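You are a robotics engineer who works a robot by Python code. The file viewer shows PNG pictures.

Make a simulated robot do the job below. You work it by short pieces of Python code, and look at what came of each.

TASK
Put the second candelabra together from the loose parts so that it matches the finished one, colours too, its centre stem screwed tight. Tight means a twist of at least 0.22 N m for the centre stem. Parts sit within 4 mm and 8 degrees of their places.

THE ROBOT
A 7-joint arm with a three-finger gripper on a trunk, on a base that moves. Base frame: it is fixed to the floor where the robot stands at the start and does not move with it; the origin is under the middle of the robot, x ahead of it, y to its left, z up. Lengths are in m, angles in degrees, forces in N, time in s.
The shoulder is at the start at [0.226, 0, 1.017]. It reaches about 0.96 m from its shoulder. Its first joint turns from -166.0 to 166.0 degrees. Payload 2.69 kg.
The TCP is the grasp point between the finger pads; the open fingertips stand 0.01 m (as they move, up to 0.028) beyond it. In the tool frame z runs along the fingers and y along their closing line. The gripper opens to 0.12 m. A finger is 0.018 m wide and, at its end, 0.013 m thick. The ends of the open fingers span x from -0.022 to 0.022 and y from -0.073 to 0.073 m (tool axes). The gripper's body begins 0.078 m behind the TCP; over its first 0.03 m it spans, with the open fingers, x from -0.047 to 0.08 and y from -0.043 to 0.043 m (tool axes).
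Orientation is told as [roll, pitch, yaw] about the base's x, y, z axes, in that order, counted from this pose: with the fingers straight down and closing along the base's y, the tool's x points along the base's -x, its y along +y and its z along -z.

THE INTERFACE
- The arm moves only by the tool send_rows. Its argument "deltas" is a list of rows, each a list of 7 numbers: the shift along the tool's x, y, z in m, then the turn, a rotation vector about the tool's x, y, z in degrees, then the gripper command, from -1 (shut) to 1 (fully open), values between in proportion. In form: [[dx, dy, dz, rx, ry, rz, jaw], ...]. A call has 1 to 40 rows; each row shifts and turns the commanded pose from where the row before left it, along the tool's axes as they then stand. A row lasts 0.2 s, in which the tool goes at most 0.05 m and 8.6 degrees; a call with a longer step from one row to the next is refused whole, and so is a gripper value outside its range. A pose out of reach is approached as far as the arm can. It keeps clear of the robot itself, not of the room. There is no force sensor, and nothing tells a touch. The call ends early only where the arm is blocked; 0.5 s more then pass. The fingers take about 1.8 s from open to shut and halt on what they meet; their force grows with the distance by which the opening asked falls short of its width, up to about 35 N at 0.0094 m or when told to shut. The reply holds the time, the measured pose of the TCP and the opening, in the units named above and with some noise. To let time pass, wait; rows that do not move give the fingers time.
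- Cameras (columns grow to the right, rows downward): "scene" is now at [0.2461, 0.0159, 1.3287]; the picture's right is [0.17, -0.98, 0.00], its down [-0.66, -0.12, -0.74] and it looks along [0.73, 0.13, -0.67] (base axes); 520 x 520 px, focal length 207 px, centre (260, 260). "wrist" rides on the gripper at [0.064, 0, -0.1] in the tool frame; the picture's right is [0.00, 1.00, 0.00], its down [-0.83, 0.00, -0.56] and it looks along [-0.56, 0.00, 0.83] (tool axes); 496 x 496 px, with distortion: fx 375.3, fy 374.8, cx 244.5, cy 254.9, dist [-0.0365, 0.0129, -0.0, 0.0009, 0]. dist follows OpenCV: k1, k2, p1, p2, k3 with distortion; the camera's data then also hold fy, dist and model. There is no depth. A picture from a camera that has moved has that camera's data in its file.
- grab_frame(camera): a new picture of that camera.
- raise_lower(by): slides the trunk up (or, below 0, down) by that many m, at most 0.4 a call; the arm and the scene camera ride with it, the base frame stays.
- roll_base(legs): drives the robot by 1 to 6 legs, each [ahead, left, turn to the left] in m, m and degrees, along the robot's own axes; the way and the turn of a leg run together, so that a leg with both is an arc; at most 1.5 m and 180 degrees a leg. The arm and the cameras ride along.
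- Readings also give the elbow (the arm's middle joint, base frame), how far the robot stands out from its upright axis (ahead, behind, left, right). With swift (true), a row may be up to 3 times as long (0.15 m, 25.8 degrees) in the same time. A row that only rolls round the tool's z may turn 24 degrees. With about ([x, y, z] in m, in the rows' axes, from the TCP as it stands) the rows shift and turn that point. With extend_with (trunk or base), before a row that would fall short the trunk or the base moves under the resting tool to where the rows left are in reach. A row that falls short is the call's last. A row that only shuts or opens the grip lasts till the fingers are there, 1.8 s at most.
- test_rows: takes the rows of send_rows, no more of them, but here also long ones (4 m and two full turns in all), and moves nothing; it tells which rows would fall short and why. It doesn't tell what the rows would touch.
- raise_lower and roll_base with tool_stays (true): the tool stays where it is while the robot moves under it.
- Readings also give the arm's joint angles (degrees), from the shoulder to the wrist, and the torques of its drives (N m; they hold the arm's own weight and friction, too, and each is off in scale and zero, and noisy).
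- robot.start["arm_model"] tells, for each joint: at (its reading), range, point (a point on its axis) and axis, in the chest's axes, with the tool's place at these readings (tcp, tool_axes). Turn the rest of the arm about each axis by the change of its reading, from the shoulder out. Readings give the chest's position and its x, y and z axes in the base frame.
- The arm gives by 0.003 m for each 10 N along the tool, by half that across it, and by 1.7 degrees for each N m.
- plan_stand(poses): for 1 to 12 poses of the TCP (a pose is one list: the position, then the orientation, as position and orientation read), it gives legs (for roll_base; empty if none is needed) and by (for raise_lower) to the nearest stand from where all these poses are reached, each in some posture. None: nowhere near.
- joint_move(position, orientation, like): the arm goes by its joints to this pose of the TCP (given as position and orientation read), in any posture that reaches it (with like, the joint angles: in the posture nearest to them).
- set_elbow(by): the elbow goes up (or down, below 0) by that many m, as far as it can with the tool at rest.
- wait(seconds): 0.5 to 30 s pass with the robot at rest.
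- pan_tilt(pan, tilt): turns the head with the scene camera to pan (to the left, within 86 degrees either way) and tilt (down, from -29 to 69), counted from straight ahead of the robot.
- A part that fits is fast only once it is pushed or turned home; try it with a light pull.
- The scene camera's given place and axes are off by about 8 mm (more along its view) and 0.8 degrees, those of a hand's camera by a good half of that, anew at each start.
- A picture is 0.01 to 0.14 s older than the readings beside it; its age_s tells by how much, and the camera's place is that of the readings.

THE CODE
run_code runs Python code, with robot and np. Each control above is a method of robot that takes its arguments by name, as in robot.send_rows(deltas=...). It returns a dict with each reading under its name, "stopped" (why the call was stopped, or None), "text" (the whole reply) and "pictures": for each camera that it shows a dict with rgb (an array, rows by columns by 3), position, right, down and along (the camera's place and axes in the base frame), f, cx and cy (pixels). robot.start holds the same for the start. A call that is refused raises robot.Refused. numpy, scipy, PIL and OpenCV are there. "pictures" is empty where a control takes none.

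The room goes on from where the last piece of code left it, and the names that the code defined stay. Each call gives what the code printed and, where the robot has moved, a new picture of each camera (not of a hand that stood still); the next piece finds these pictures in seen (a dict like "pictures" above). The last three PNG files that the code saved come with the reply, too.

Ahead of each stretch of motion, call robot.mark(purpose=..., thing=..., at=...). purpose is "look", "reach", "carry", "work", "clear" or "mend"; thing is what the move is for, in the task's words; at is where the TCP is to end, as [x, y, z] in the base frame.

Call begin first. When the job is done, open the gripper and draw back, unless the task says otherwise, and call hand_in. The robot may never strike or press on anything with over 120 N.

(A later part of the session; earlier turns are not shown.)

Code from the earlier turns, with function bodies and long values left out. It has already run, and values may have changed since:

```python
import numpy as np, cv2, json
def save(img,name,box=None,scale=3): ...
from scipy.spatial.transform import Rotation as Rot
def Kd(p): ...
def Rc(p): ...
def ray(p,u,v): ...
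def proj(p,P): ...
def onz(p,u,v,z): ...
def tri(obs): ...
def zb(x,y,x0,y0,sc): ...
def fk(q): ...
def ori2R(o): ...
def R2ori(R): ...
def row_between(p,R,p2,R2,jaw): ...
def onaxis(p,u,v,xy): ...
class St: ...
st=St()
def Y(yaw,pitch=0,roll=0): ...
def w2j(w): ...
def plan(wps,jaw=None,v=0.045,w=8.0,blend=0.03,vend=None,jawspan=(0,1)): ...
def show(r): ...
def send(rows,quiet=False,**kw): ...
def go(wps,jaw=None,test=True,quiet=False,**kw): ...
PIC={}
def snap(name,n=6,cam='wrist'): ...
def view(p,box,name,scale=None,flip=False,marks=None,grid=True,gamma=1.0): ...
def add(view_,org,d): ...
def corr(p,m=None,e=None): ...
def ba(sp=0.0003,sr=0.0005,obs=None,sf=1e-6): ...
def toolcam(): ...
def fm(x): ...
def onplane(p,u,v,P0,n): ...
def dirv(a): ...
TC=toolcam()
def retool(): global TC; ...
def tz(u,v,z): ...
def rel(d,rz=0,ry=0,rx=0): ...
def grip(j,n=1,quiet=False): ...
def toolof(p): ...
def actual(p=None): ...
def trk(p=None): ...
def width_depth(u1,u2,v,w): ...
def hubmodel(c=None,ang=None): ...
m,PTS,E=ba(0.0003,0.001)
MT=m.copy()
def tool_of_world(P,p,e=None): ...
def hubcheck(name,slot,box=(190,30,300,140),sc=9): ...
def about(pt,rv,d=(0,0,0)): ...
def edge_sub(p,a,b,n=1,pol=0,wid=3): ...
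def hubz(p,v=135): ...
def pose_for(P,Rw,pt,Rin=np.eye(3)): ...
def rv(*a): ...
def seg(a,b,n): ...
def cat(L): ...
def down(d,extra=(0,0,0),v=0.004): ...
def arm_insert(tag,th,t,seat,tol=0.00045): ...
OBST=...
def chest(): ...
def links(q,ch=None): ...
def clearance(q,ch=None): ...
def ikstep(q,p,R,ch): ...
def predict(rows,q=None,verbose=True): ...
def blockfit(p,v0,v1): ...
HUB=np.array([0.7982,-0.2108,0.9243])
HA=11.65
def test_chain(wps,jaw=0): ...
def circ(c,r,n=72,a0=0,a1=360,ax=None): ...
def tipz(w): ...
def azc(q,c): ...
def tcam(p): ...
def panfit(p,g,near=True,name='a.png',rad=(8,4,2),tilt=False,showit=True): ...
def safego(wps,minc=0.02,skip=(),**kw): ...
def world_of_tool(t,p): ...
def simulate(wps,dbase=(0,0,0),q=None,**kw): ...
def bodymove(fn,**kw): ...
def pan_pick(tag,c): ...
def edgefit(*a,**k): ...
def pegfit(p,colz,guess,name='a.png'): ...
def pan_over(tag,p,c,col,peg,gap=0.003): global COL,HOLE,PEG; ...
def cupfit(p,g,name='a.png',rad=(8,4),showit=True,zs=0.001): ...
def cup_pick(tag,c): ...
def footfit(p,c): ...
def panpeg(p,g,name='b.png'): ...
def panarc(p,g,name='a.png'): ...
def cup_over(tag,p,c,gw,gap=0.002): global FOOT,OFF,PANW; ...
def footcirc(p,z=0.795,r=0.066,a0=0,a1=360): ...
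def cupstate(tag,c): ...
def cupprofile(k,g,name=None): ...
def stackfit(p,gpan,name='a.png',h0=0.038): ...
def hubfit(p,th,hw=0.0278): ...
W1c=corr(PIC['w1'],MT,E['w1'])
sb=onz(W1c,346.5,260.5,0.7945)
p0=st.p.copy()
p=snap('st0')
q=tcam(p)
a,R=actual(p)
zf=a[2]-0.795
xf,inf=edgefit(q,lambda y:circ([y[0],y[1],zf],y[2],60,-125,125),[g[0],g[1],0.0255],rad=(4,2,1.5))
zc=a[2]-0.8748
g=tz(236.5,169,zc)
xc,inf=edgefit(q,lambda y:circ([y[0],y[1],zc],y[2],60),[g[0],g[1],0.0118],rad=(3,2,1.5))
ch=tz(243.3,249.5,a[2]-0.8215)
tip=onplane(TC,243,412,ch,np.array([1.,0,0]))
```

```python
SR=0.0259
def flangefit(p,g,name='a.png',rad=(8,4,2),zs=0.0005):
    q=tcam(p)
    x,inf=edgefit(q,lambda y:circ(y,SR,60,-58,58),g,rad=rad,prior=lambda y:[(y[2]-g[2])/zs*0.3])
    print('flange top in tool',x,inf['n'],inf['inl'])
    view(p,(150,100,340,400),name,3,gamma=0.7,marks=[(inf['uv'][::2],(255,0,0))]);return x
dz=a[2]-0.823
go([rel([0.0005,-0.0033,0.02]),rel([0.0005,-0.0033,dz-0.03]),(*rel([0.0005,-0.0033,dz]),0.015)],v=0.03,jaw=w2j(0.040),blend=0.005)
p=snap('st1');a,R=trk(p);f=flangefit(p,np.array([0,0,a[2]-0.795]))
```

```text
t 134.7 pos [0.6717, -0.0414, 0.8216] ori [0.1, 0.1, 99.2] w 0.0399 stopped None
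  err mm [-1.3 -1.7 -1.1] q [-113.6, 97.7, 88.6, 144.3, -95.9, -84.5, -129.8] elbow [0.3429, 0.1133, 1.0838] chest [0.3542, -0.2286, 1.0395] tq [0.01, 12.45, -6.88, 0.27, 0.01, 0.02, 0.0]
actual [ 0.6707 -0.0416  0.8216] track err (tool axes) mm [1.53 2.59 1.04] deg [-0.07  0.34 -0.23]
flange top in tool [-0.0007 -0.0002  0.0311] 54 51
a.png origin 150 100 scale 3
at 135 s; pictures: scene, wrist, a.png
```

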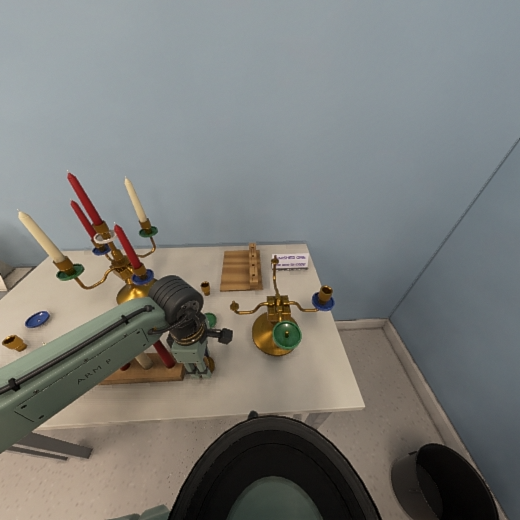

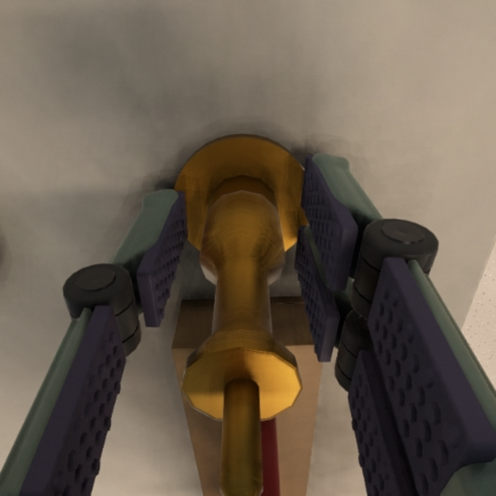

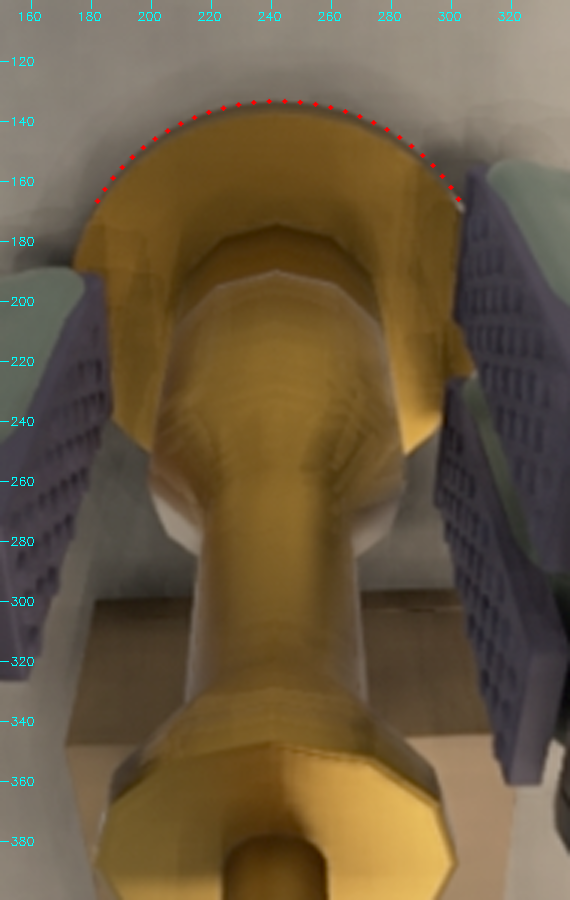

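```python
send([[-0.0006,-0.0004,0,0,0,0,w2j(0.032)],[0,0,0,0,0,0,-1]]);p=snap('st2');f=flangefit(p,f,name='b.png')
robot.mark(purpose='carry',thing='centre stem',at=[HUB[0],HUB[1],0.965])
HUB=np.array([0.7980,-0.2113,0.9244]);print(PTS['stud'])
h=np.array([HUB[0],HUB[1],0.9478+0.031+0.005])
safego([(st.p+[0,-0.002,0.17],Y(99),0.035),([0.785,-0.195,1.012],Y(101.7)),(h+[0.001,-0.001,0],Y(101.7),0.02)],blend=0.04,skip=('hand',))
p=snap('st3');trk(p);f=flangefit(p,f,name='b.png',zs=0.0001)
def hubnear(p,th,hw=0.0278,name='a.png'):
    """hub by its edge on the camera's side; th = direction of that side"""
    q=corr(p)
    def model(x):
        c=x[:3];u=dirv(th+x[3]*1e3);v=dirv(th+90+x[3]*1e3)
        return cat([seg(c+hw*u+0.009*v,c+hw*u+0.026*v,14),seg(c+hw*u-0.009*v,c+hw*u-0.026*v,14),seg(c+0.026*u+hw*v,c+0.014*u+hw*v,10),seg(c+0.026*u-hw*v,c+0.014*u-hw*v,10)])
    x,inf=edgefit(q,model,[*HUB,0],rad=(6,3,2),prior=lambda y:[y[3]/0.001,(y[2]-HUB[2])/0.001])
    t=tool_of_world(x[:3],p);print('hub',x[:3],'yaw dev %.2f'%(x[3]*1e3),inf['n'],inf['inl'],'in tool',t)
    view(p,(150,80,340,230),name,5,gamma=0.7,marks=[(inf['uv'],(0,255,0))]);return t
t=hubnear(p,HA-90)
```

```text
t 135.8 pos [0.6709, -0.0401, 0.8208] ori [0.1, 0.1, 99.2] w 0.0253 stopped None
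  err mm [-2.4 -1.1 -1.9] q [-113.7, 97.7, 88.6, 144.2, -95.9, -84.5, -129.6] elbow [0.3437, 0.1121, 1.0862] chest [0.3542, -0.2286, 1.0395] tq [0.38, 12.81, -6.79, 0.1, -0.13, -0.11, 0.01]
flange top in tool [0.0002 0.0002 0.0312] 52 50
b.png origin 150 100 scale 3
[ 0.7981 -0.2107  0.9477]
pred q [ -77.  124.   74.  126. -127.  -82. -153.] elbow [0.551 0.05  1.249] clear [((0.072, 0), ('wrist', 'cand0')), ((0.087, 0), ('fore', 'cand0')), ((0.153, 4), ('upper', 'frontpan'))]
t 138.6 pos [0.7988, -0.2127, 0.9835] ori [0.4, 0.1, 101.7] w 0.0253 stopped None
  err mm [-0.2 -0.4 -0.3] q [-73.5, 114.2, 70.0, 125.8, -121.4, -90.9, -158.6] elbow [0.5781, 0.0722, 1.1966] chest [0.3539, -0.228, 1.0381] tq [-0.32, 12.13, -8.65, -4.14, -0.09, -0.02, 0.1]
actual [ 0.7994 -0.2117  0.9833] track err (tool axes) mm [-0.5  -0.54  0.54] deg [-0.33  0.04 -0.  ]
flange top in tool [0.0001 0.0001 0.0312] 51 48
b.png origin 150 100 scale 3
hub [ 0.7982 -0.2097  0.9239] yaw dev 0.02 47 43 in tool [-0.0022  0.0005  0.0593]
a.png origin 150 80 scale 5
at 139 s; pictures: scene, wrist, b.png, a.png
```

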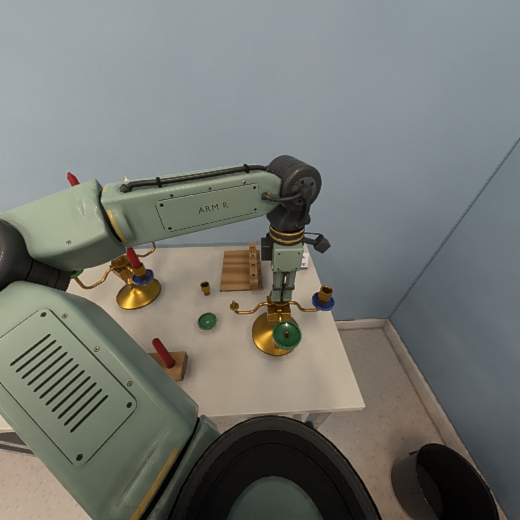

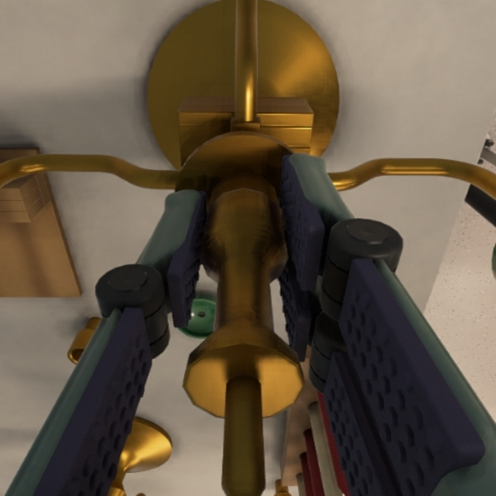

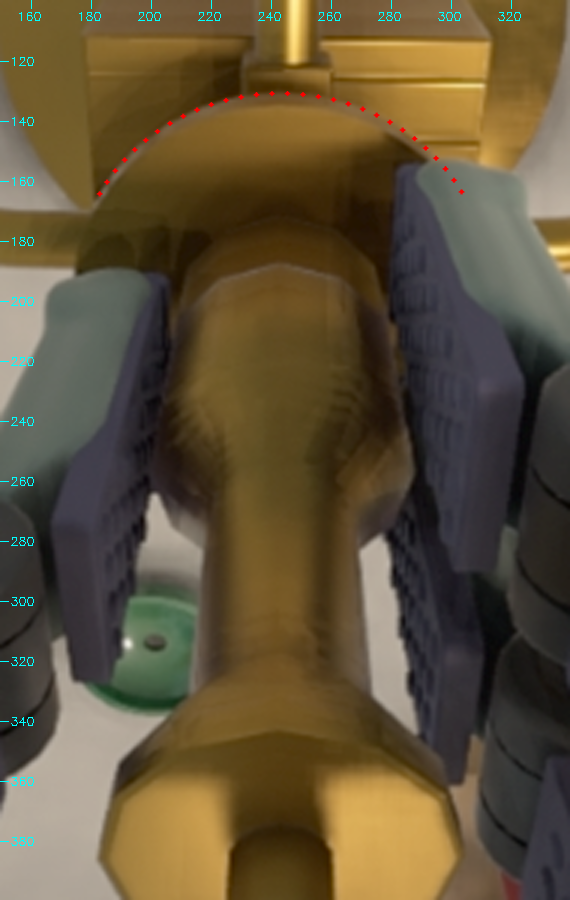

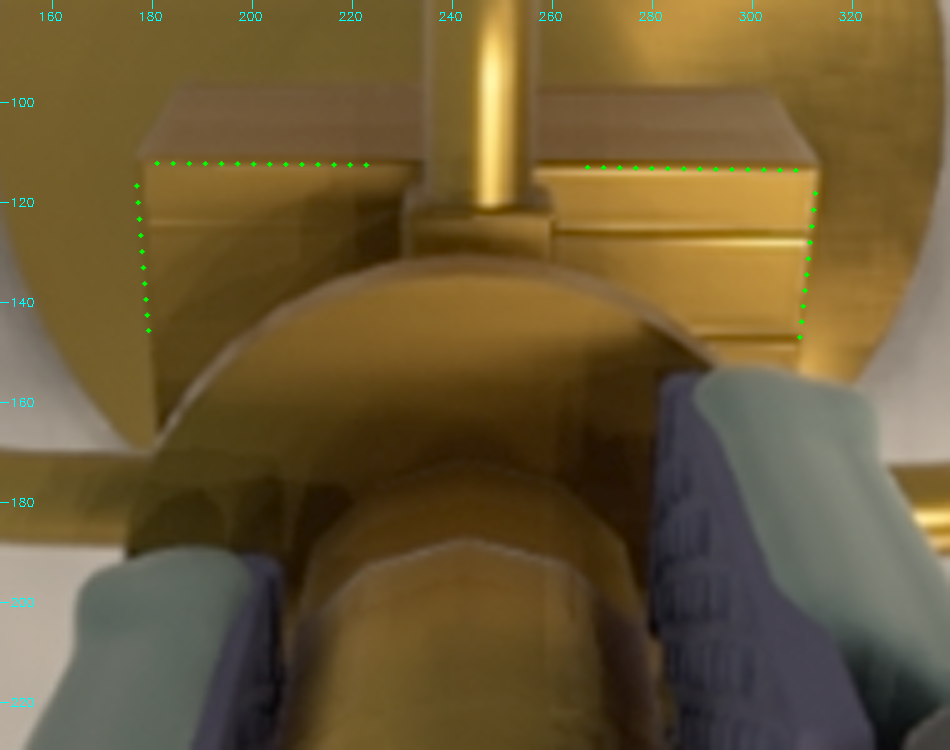

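```python
e=t-f
go([rel([e[0],e[1],0.003])],v=0.003);p=snap('st4');trk(p);t=hubnear(p,HA-90);e=t-f;print(e)
if np.abs(e[:2]).max()<0.001:
    go([rel([e[0],e[1],0.0015]),rel([e[0],e[1],0.0065])],v=0.002,blend=0.0005);p=snap('st5');trk(p);t=hubnear(p,HA-90);print('flange over hub top mm',(t-f)*1e3)
```

```text
t 139.4 pos [0.7963, -0.2102, 0.9801] ori [0.4, 0.1, 101.7] w 0.0253 stopped None
  err mm [-1.9 -0.2 -0.7] q [-74.1, 113.9, 70.1, 126.4, -121.1, -90.7, -158.5] elbow [0.5798, 0.0738, 1.1941] chest [0.3537, -0.2279, 1.0381] tq [-0.24, 12.06, -8.47, -3.96, 0.0, 0.12, -0.01]
actual [ 0.7973 -0.2096  0.9808] track err (tool axes) mm [-0.62  0.86 -0.01] deg [-0.28 -0.01  0.04]
hub [ 0.7978 -0.2097  0.9228] yaw dev 0.00 48 44 in tool [ 0.0002 -0.0008  0.058 ]
a.png origin 150 80 scale 5
[ 0.0001 -0.0009  0.0268]
t 140.7 pos [0.7985, -0.2096, 0.9737] ori [0.4, 0.1, 101.7] w 0.0253 stopped None
  err mm [-0.6  0.3 -0.6] q [-74.0, 113.4, 71.0, 126.8, -120.2, -90.1, -158.6] elbow [0.5748, 0.0755, 1.1911] chest [0.3538, -0.2279, 1.0381] tq [-0.09, 13.15, -7.57, -4.37, 0.03, -0.36, 0.04]
actual [ 0.7981 -0.2101  0.9736] track err (tool axes) mm [0.01 1.03 0.7 ] deg [-0.44  0.09 -0.04]
hub [ 0.7975 -0.2107  0.9222] yaw dev 0.04 48 44 in tool [0.0004 0.0003 0.0514]
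a.png origin 150 80 scale 5
flange over hub top mm [ 0.2206  0.1339 20.1364]
at 141 s; pictures: scene, wrist, a.png
```

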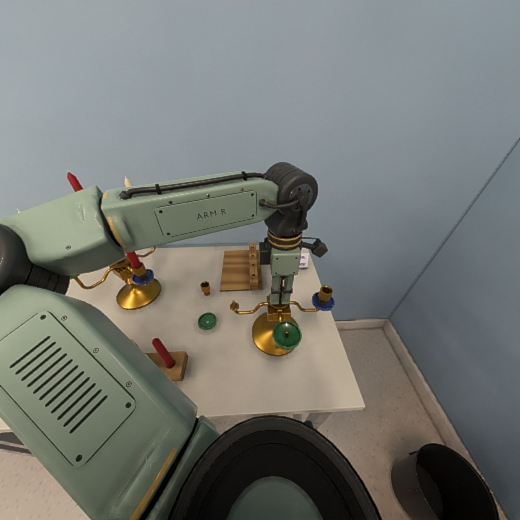

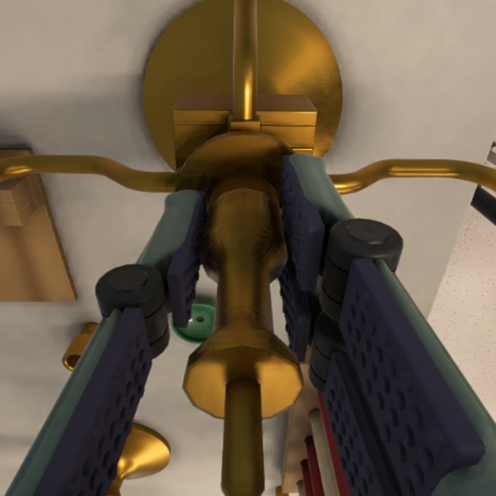

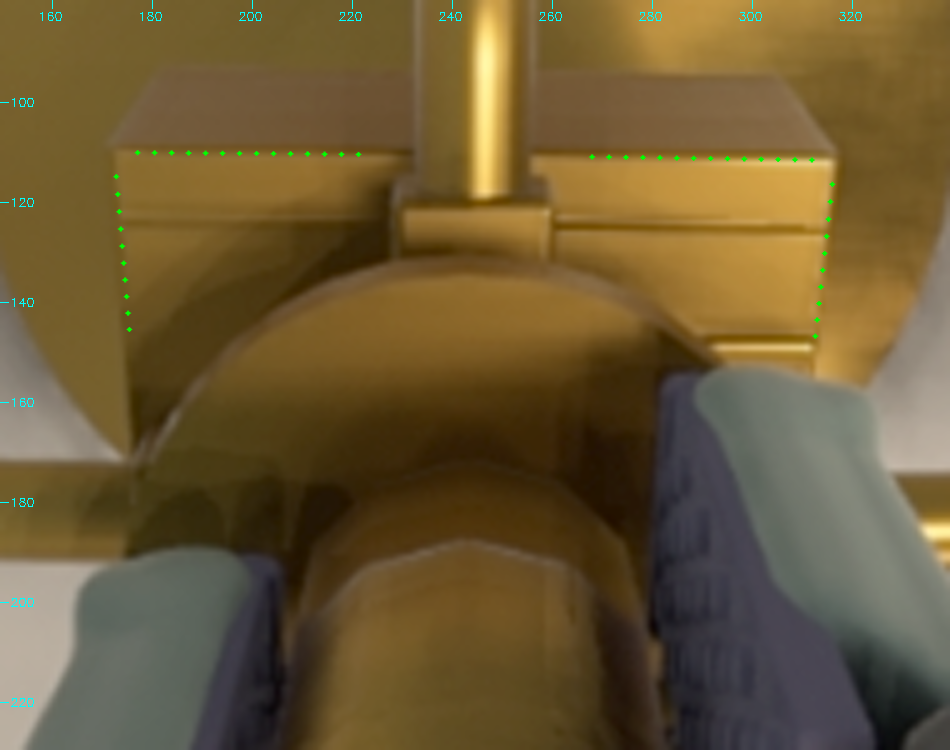

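```python
def load():
    r=st.last;a,R=actual();zr=r['position'][2]
    return (0.6*a[2]+0.4*zr)-st.p[2],0.6*a[2]+0.4*zr
for k in range(4):
    go([(st.p+[0,0,-0.003],None)],v=0.0015,quiet=True);l,z=load();print('lag mm %.1f'%(l*1e3),'flange over hub %.1f'%((z-0.0312-HUB[2])*1e3),st.last['joint torques'])
    if l>0.0008: break
p=snap('st6');t=hubnear(p,HA-90);print((t-f)*1e3);print(st.last['text'])
```

```text
lag mm -0.1 flange over hub 15.6 [-0.77, 13.23, -6.75, -4.0, 0.72, -0.82, 0.02]
lag mm 2.9 flange over hub 15.6 [-0.18, 11.39, -4.33, -2.56, 0.43, -0.7, -0.03]
hub [ 0.7973 -0.2106  0.9229] yaw dev 0.02 48 44 in tool [-0.0007  0.0003  0.049 ]
a.png origin 150 80 scale 5
[-0.8481  0.1161 17.747 ]
t: 142.7
position: [0.7982, -0.2114, 0.9701]
orientation: [0.3, 0.5, 101.7]
width: 0.0253
joint angles: [-74.0, 113.1, 71.3, 127.0, -119.9, -89.7, -158.7]
joint torques: [-0.18, 11.39, -4.33, -2.56, 0.43, -0.7, -0.03]
elbow: [0.5753, 0.0766, 1.1872]
joints allow a turn about the tool's z of: [340.0, -10.0]
trunk travel left (down, up): [-0.614, -0.001]
robot x, y, heading: [0.229, -0.2271, -0.1]
stands out: [0.62, 0.306, 0.378, 0.306]
chest position: [0.3534, -0.228, 1.0383]
chest axes: [[1.0, -0.0017, 0.0005], [0.0017, 1.0, 0.0002], [-0.0005, -0.0002, 1.0]]
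head pan, tilt: [10.0, 41.9]
at 143 s; pictures: scene, wrist, a.png
```

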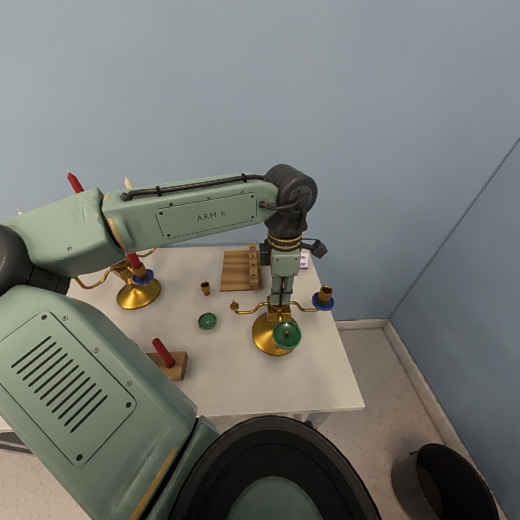

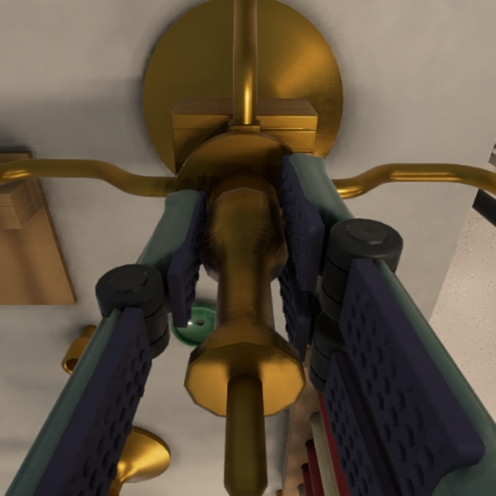

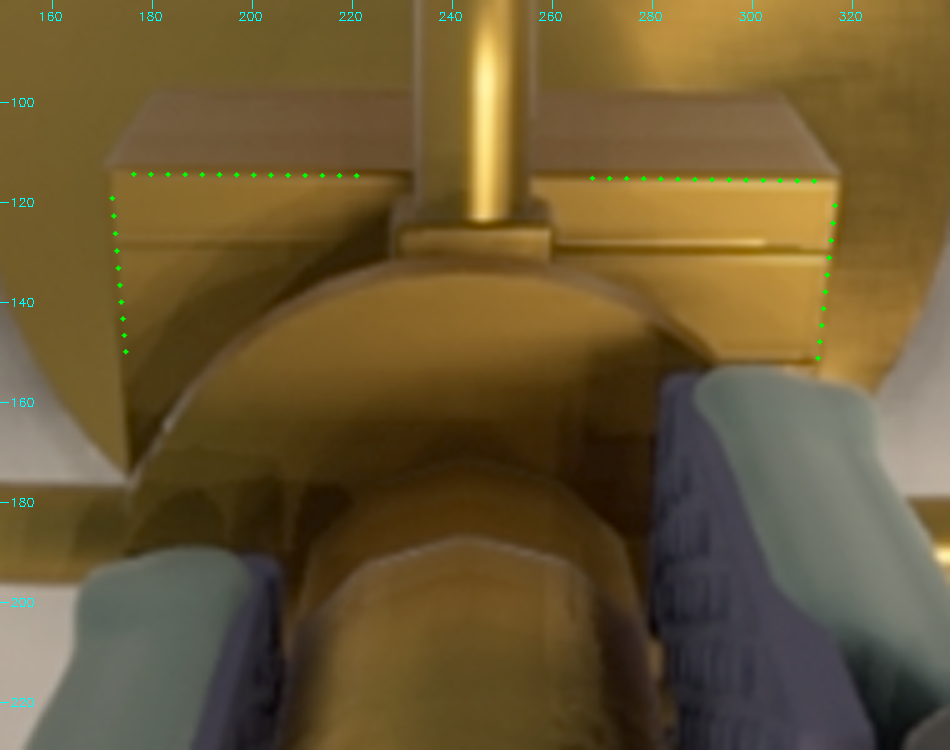

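```python
robot.mark(purpose='work',thing='centre stem',at=[HUB[0],HUB[1],0.963])
def twist(deg,dz=0,step=15,lat=(0,0)):
    n=int(np.ceil(abs(deg)/step));rows=[];p,R=st.p.copy(),st.R.copy()
    for k in range(1,n+1):
        p2=st.p+np.array([lat[0],lat[1],-dz])*k/n;R2=Rot.from_rotvec([0,0,-deg*k/n],degrees=True).as_matrix()@st.R
        if dz==0 and lat==(0,0): rows.append([0,0,0,0,0,deg/n,st.jaw])
        else: rows.append([float(x) for x in row_between(p,R,p2,R2,st.jaw)])
        p,R=p2,R2
    r=send(rows,quiet=True);l,z=load();a,R=actual()
    lagz=Rot.from_matrix(R.T@st.R).as_rotvec(degrees=True);lr=Rot.from_matrix(ori2R(r['orientation']).T@st.R).as_rotvec(degrees=True)
    print('yaw %.1f'%R2ori(st.R)[2],'z lag %.1f'%(l*1e3),'flange over hub %.1f'%((z-0.0312-HUB[2])*1e3),'xy lag',((st.p-a)[:2]*1e3).round(1),'rot lag',lagz.round(2),lr[2].round(2),'tq',r['joint torques'],'j7',r['joint angles'][6],r['stopped'])
    return r
twist(90);p=snap('st7');t=hubnear(p,HA-180);print((t-f)*1e3)
```

```text
yaw 11.7 z lag 2.0 flange over hub 14.7 xy lag [0.9 1.1] rot lag [-0.49 -0.36  0.24] 0.3 tq [-1.9, 13.82, -5.93, -3.55, 0.99, -1.33, 0.03] j7 -73.1 None
hub [ 0.7986 -0.2104  0.9231] yaw dev 0.13 45 43 in tool [-0.0008  0.0009  0.0477]
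a.png origin 150 80 scale 5
[-0.9621  0.7345 16.4761]
at 144 s; pictures: scene, wrist, a.png
```

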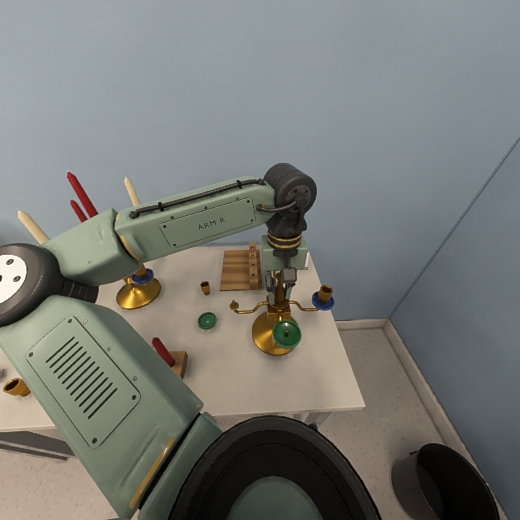

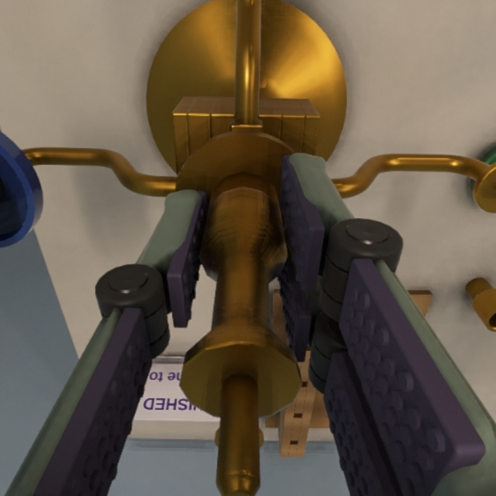

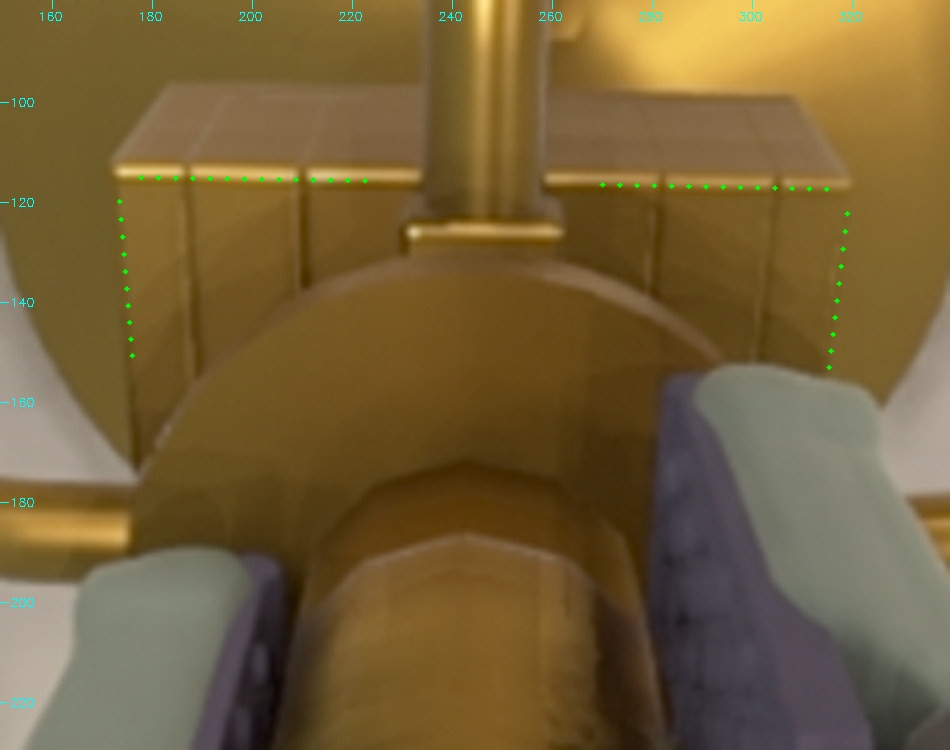

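```python
twist(90,0.0006,step=8.4,lat=(-0.0006,-0.0012));p=snap('st8');t=hubnear(p,HA+90);print((t-f)*1e3)
twist(90);p=snap('st9');t=hubnear(p,HA);print((t-f)*1e3)
```

```text
yaw -78.3 z lag 2.9 flange over hub 15.0 xy lag [0.5 0.4] rot lag [-0.48  0.44  0.47] 0.4 tq [-0.48, 13.08, -5.33, -1.67, 0.42, -0.69, 0.1] j7 16.1 None
hub [ 0.7981 -0.2116  0.924 ] yaw dev -0.63 45 37 in tool [0.0002 0.0005 0.0467]
a.png origin 150 80 scale 5
[ 0.0851  0.3033 15.4404]
yaw -168.3 z lag 2.1 flange over hub 14.2 xy lag [ 1.5 -1.1] rot lag [-0.07  0.16  0.31] 0.3 tq [-0.5, 13.21, -5.94, -1.37, -0.03, -0.87, 0.09] j7 105.6 None
hub [ 0.7972 -0.2098  0.9225] yaw dev -0.04 46 44 in tool [ 0.0004 -0.0001  0.0472]
a.png origin 150 80 scale 5
[ 0.2711 -0.2251 15.9051]
at 148 s; pictures: scene, wrist, a.png
```

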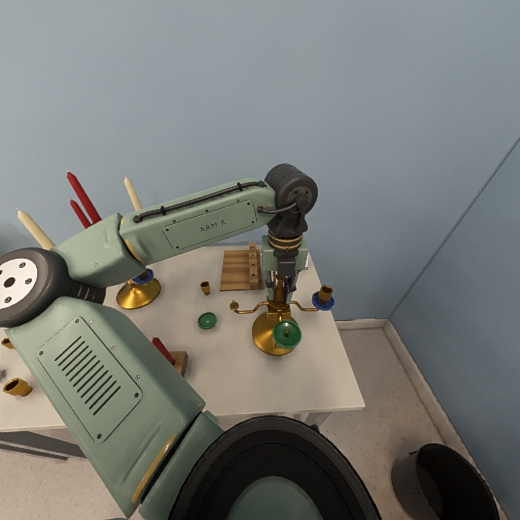

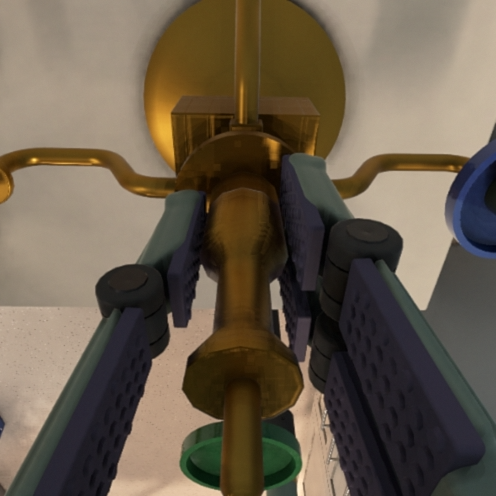

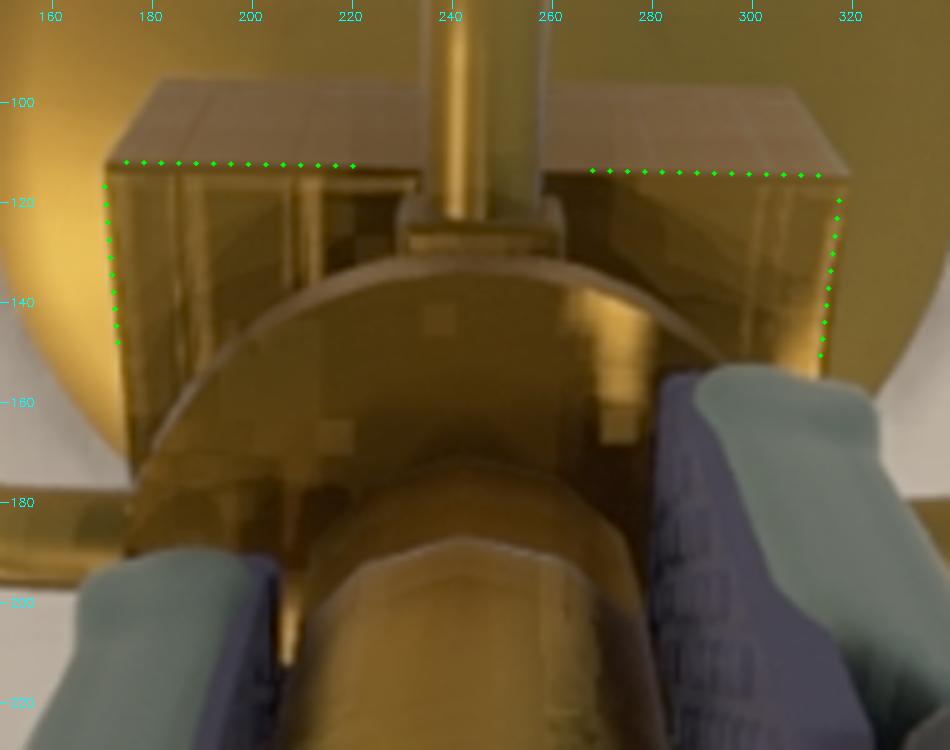

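```python
q=corr(PIC['cDi'])
view(PIC['cDi'],(425,160,490,210),'a.png',15,gamma=0.6)
view(PIC['g2i'],(195,300,295,372),'b.png',10,gamma=0.6)
view(PIC['a3_s'],(90,0,200,80),'c.png',9,gamma=0.8)
```

```text
a.png origin 425 160 scale 15
b.png origin 195 300 scale 10
c.png origin 90 0 scale 9
at 148 s; pictures: a.png, b.png, c.png
```

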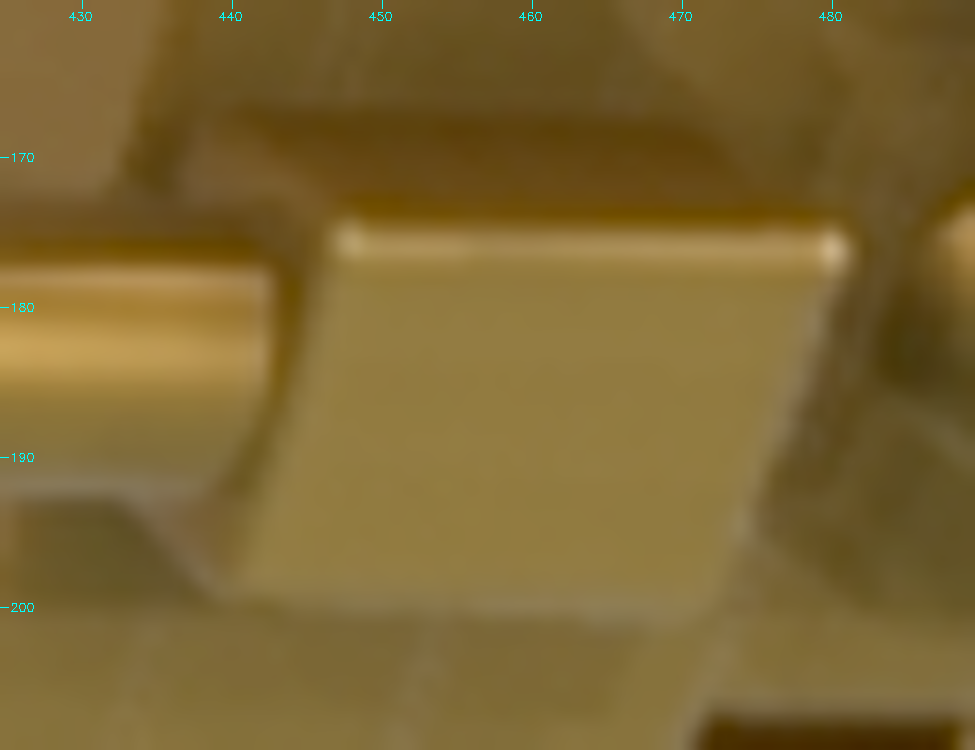

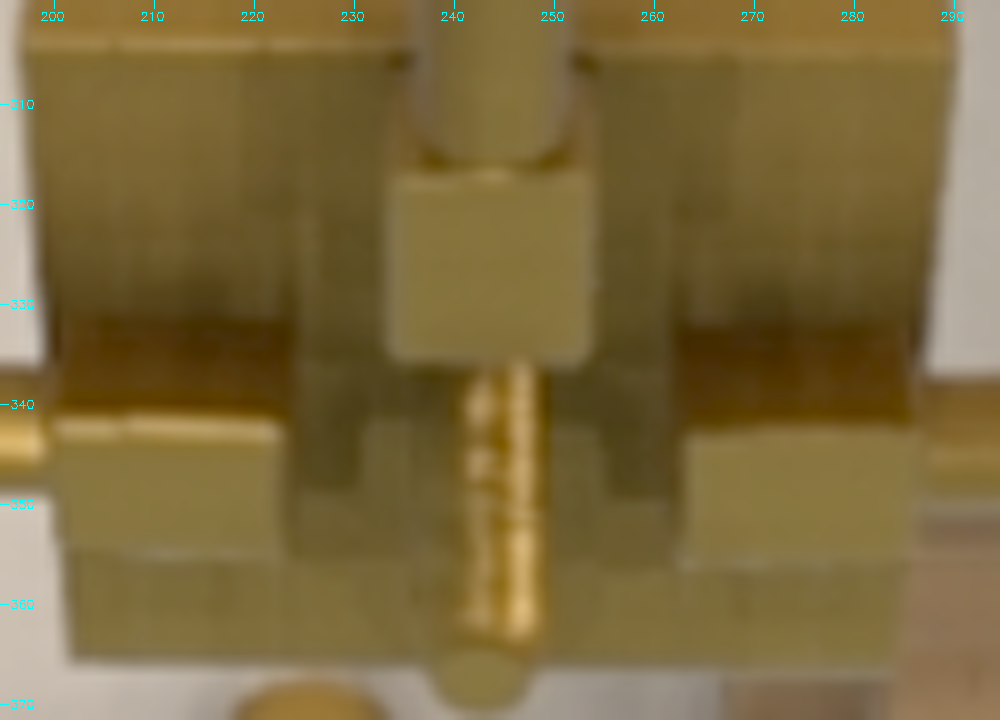

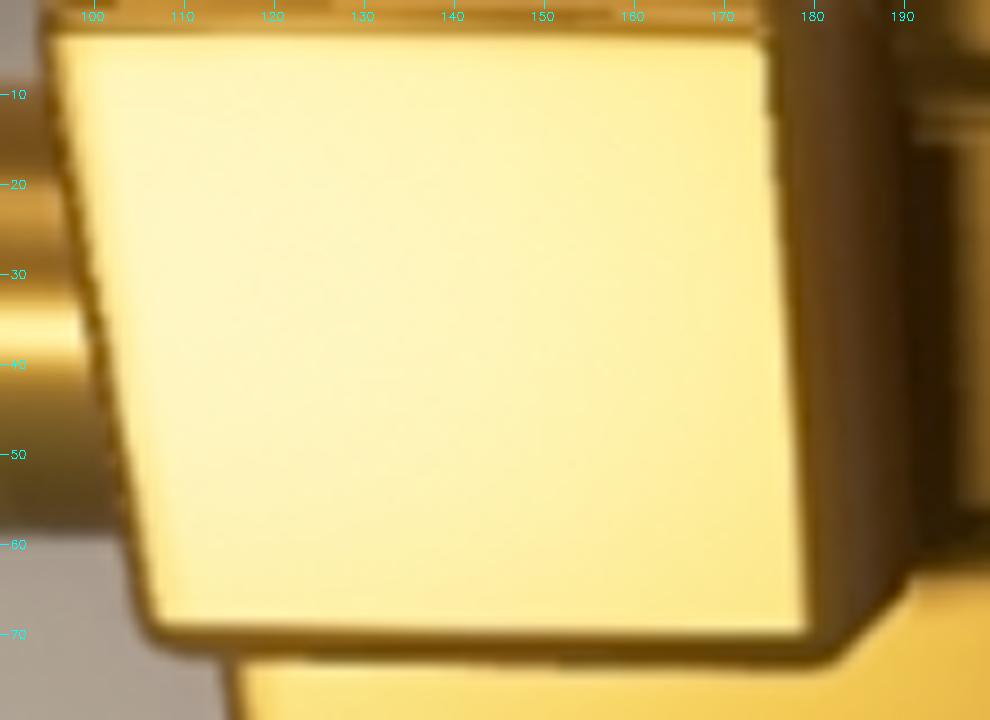

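```python
q=corr(PIC['g2i']);B0=onz(q,212,331.7,HUB[2]);print('block height',onaxis(q,212,342.2,B0[:2])[2]-HUB[2])
twist(60,step=20)
def rewind(deg,dzup):
    send([[0,0,-dzup,0,0,0,w2j(0.038)]],quiet=True)
    n=int(np.ceil(deg/23.5));send([[0,0,0,0,0,-deg/n,st.jaw]]*n,quiet=True)
    p=snap('rw');a,R=trk(p);ff=flangefit(p,np.array([0,0,0.0312]),name='b.png',zs=0.001)
    col=edgefit(tcam(p),lambda y:circ(y,0.0116,48),[ff[0],ff[1],ff[2]-0.0825],rad=(10,5,3),prior=lambda y:[(y[2]-ff[2]+0.0825)/0.002])[0];print('collar',col)
    return ff
ff=rewind(330,0.001)
t=hubnear(PIC['rw'],HA-90);print((t-ff)*1e3)
```

```text
block height 0.00864897887663496
yaw 131.7 z lag 1.8 flange over hub 13.9 xy lag [ 0.4 -1. ] rot lag [ 0.04 -0.21  0.3 ] 0.2 tq [-1.01, 13.36, -6.54, -2.08, 0.34, -0.66, 0.02] j7 164.2 None
actual [ 0.797  -0.2094  0.9669] track err (tool axes) mm [-2.01  1.15  1.76] deg [-0.12  0.24 -0.52]
flange top in tool [-0.0015 -0.0007  0.0357] 56 42
b.png origin 150 100 scale 3
collar [-0.0094 -0.0005 -0.041 ]
hub [ 0.7971 -0.209   0.9218] yaw dev 0.06 46 41 in tool [-0.0006 -0.0003  0.0452]
a.png origin 150 80 scale 5
[0.9342 0.3721 9.5265]
at 153 s; pictures: scene, wrist, b.png, a.png
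```

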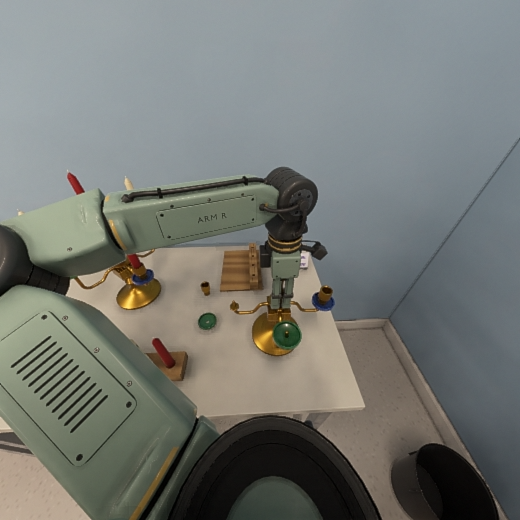

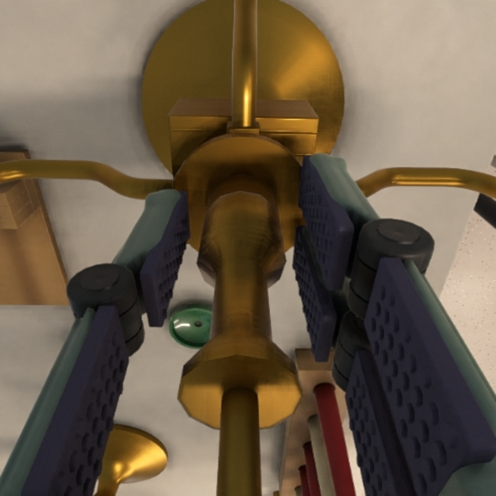

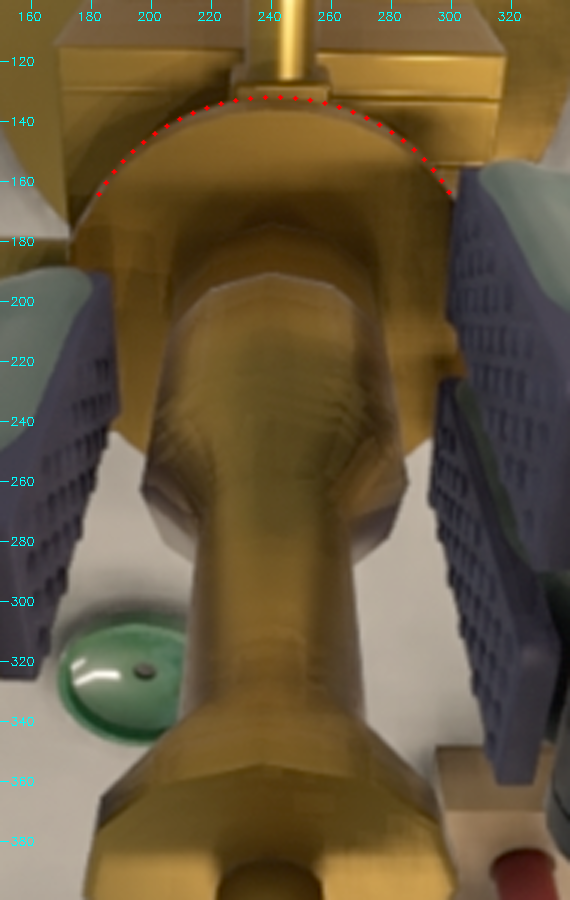

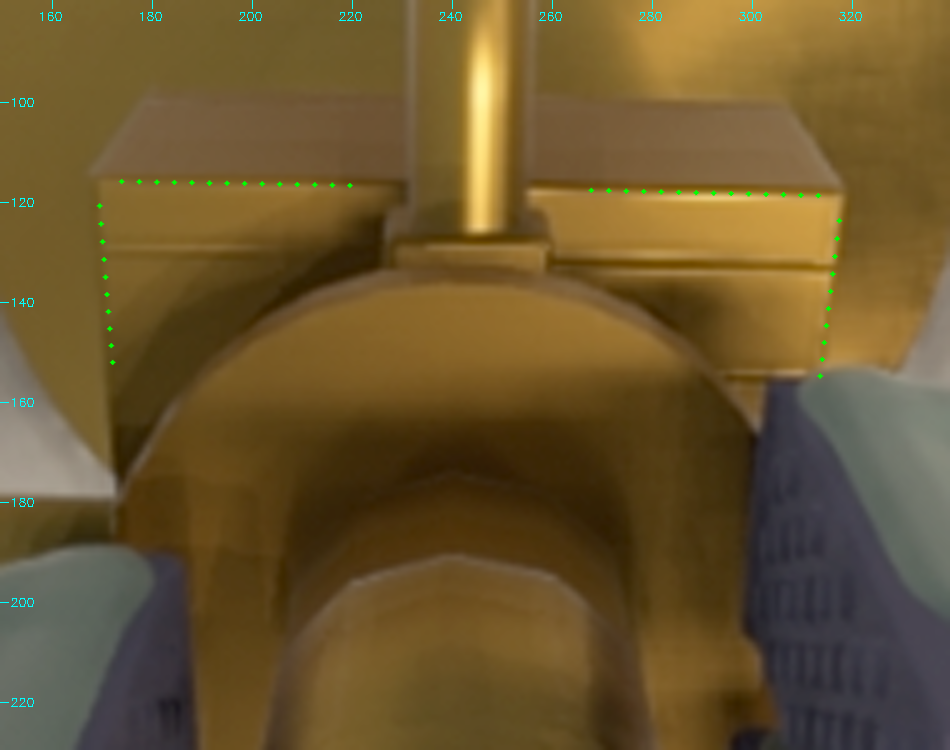

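```python
def collarfit(p,g):
    q=tcam(p);m=lambda y:cat([circ(y,0.01155,24,95,160),circ(y,0.01155,24,200,265),circ(y,0.01155,48,-90,90)])
    best=None
    for dz in(-0.002,0,0.002):
        x,inf=edgefit(q,m,np.array(g)+[0,0,dz],rad=(6,4,3),prior=lambda y:[(y[0]-g[0])/0.002])
        sc=inf['n']/(0.3+inf['med'])
        if best is None or sc>best[0]: best=(sc,x,inf)
    return best[1]
for k in('st3','st5','st6','st7','st8','st9','rw'): print(k,collarfit(PIC[k],[0,0,-0.052])*1e3)
```

```text
st3 [ -0.3982   0.0099 -52.2099]
st5 [ -0.9363  -0.0601 -52.1352]
st6 [  0.0048   0.2519 -52.1577]
st7 [  1.0659  -0.289  -53.0981]
st8 [ -0.212   -0.2067 -52.8001]
st9 [  0.3404   0.2166 -53.315 ]
rw [ -0.116   -0.6097 -54.9803]
at 153 s; pictures: none, as the robot has not moved
```

```python
import io,contextlib
def stemheight(p,th):
    with contextlib.redirect_stdout(io.StringIO()): t=hubnear(p,th)
    q=corr(p);c=world_of_tool(t,p)
    z,inf=edgefit(q,lambda y:circ([c[0],c[1],c[2]+y[0]],SR,40,th-45,th+45),[0.016],rad=(5,3,2))
    z2,i2=edgefit(q,lambda y:cat([circ([c[0],c[1],c[2]+y[0]],0.01155,24,th+95,th+160),circ([c[0],c[1],c[2]+y[0]],0.01155,24,th+200,th+265),circ([c[0],c[1],c[2]+y[0]],0.01155,40,th-80,th+80)]),[t[2]-collarfit(p,[0,0,-0.053])[2]],rad=(6,4,3))
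    cf=collarfit(p,[0,0,-0.053])
    return round(z[0]*1e3,2),round(z2[0]*1e3-83.4,2),round((t[2]-cf[2])*1e3-83.4,2)
for k,th_ in(('st5',-90),('st6',-90),('st7',-180),('st8',90),('st9',0),('rw',-90)): print(k,stemheight(PIC[k],HA+th_))
PIC['rw1']=PIC['rw']
```

```text
st5 (np.float64(20.68), np.float64(20.33), np.float64(20.12))
st6 (np.float64(13.91), np.float64(17.44), np.float64(17.77))
st7 (np.float64(12.59), np.float64(16.48), np.float64(17.45))
st8 (np.float64(13.69), np.float64(15.85), np.float64(16.09))
st9 (np.float64(15.47), np.float64(16.8), np.float64(17.07))
rw (np.float64(13.45), np.float64(16.74), np.float64(16.76))
at 153 s; pictures: a.png
```

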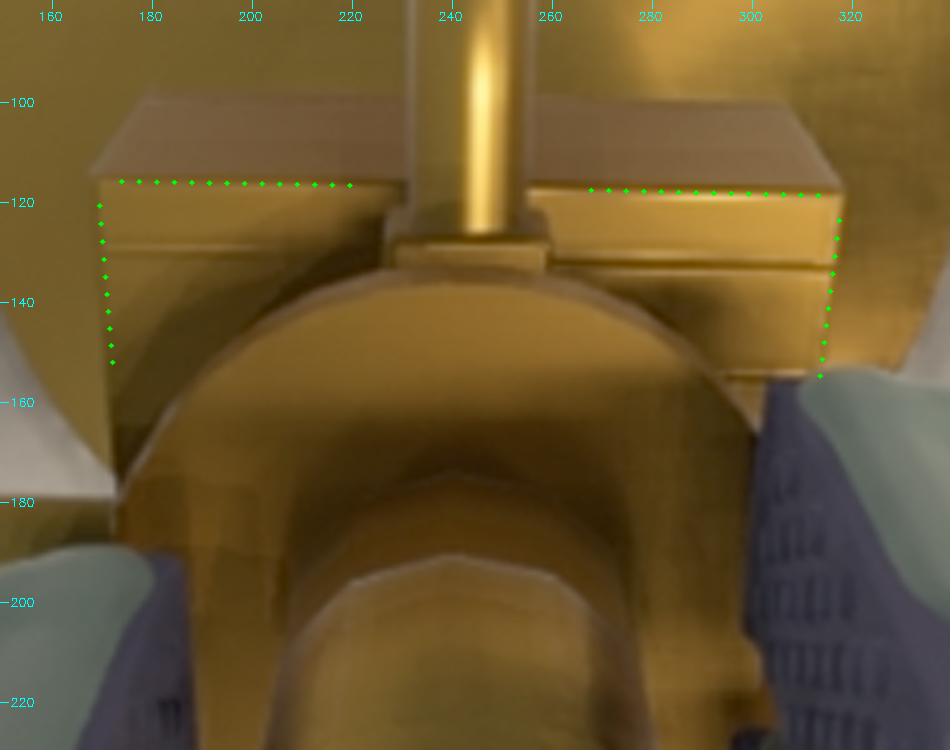

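```python
def regrip(pre=0.0015):
    cf=collarfit(PIC['rw'],[0,0,-0.054]);t=tool_of_world(HUB,PIC['rw'])
    with contextlib.redirect_stdout(io.StringIO()): t=hubnear(PIC['rw'],HA-90)
    lat=(cf[:2]+t[:2])/2;print('regrip offset mm',lat*1e3,'collar z',cf[2])
    send([[lat[0],lat[1]-0.0002,0,0,0,0,w2j(0.031)],[0,0,0,0,0,0,-1],[0,0,pre,0,0,0,-1]],quiet=True)
def rewind(deg,dzup,name):
    send([[0,0,-dzup,0,0,0,w2j(0.038)]],quiet=True)
    n=int(np.ceil(deg/23.5));send([[0,0,0,0,0,-deg/n,st.jaw]]*n,quiet=True)
    p=snap('rw');PIC[name]=p;trk(p);print('height',stemheight(p,HA-90))
regrip(0.002)
twist(165,step=21);twist(165,step=21)
rewind(330,0.0015,'rw2')
```

```text
regrip offset mm [-0.3504 -0.4452] collar z -0.054980265711471694
yaw -63.3 z lag -0.7 flange over hub 10.4 xy lag [1.5 0.9] rot lag [-0.11  0.42  0.34] 0.4 tq [-1.26, 13.38, -7.16, -2.71, 0.66, -0.63, 0.07] j7 0.5 None
yaw 131.7 z lag -0.2 flange over hub 10.9 xy lag [ 0.9 -0.4] rot lag [0.14 0.29 0.2 ] 0.2 tq [0.17, 13.16, -7.42, -2.69, 0.54, 0.19, 0.09] j7 164.6 None
actual [ 0.7982 -0.2096  0.9671] track err (tool axes) mm [-1.23  0.67  1.06] deg [-0.27  0.24 -0.29]
height (np.float64(17.25), np.float64(15.07), np.float64(15.32))
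at 163 s; pictures: scene, wrist, a.png
```

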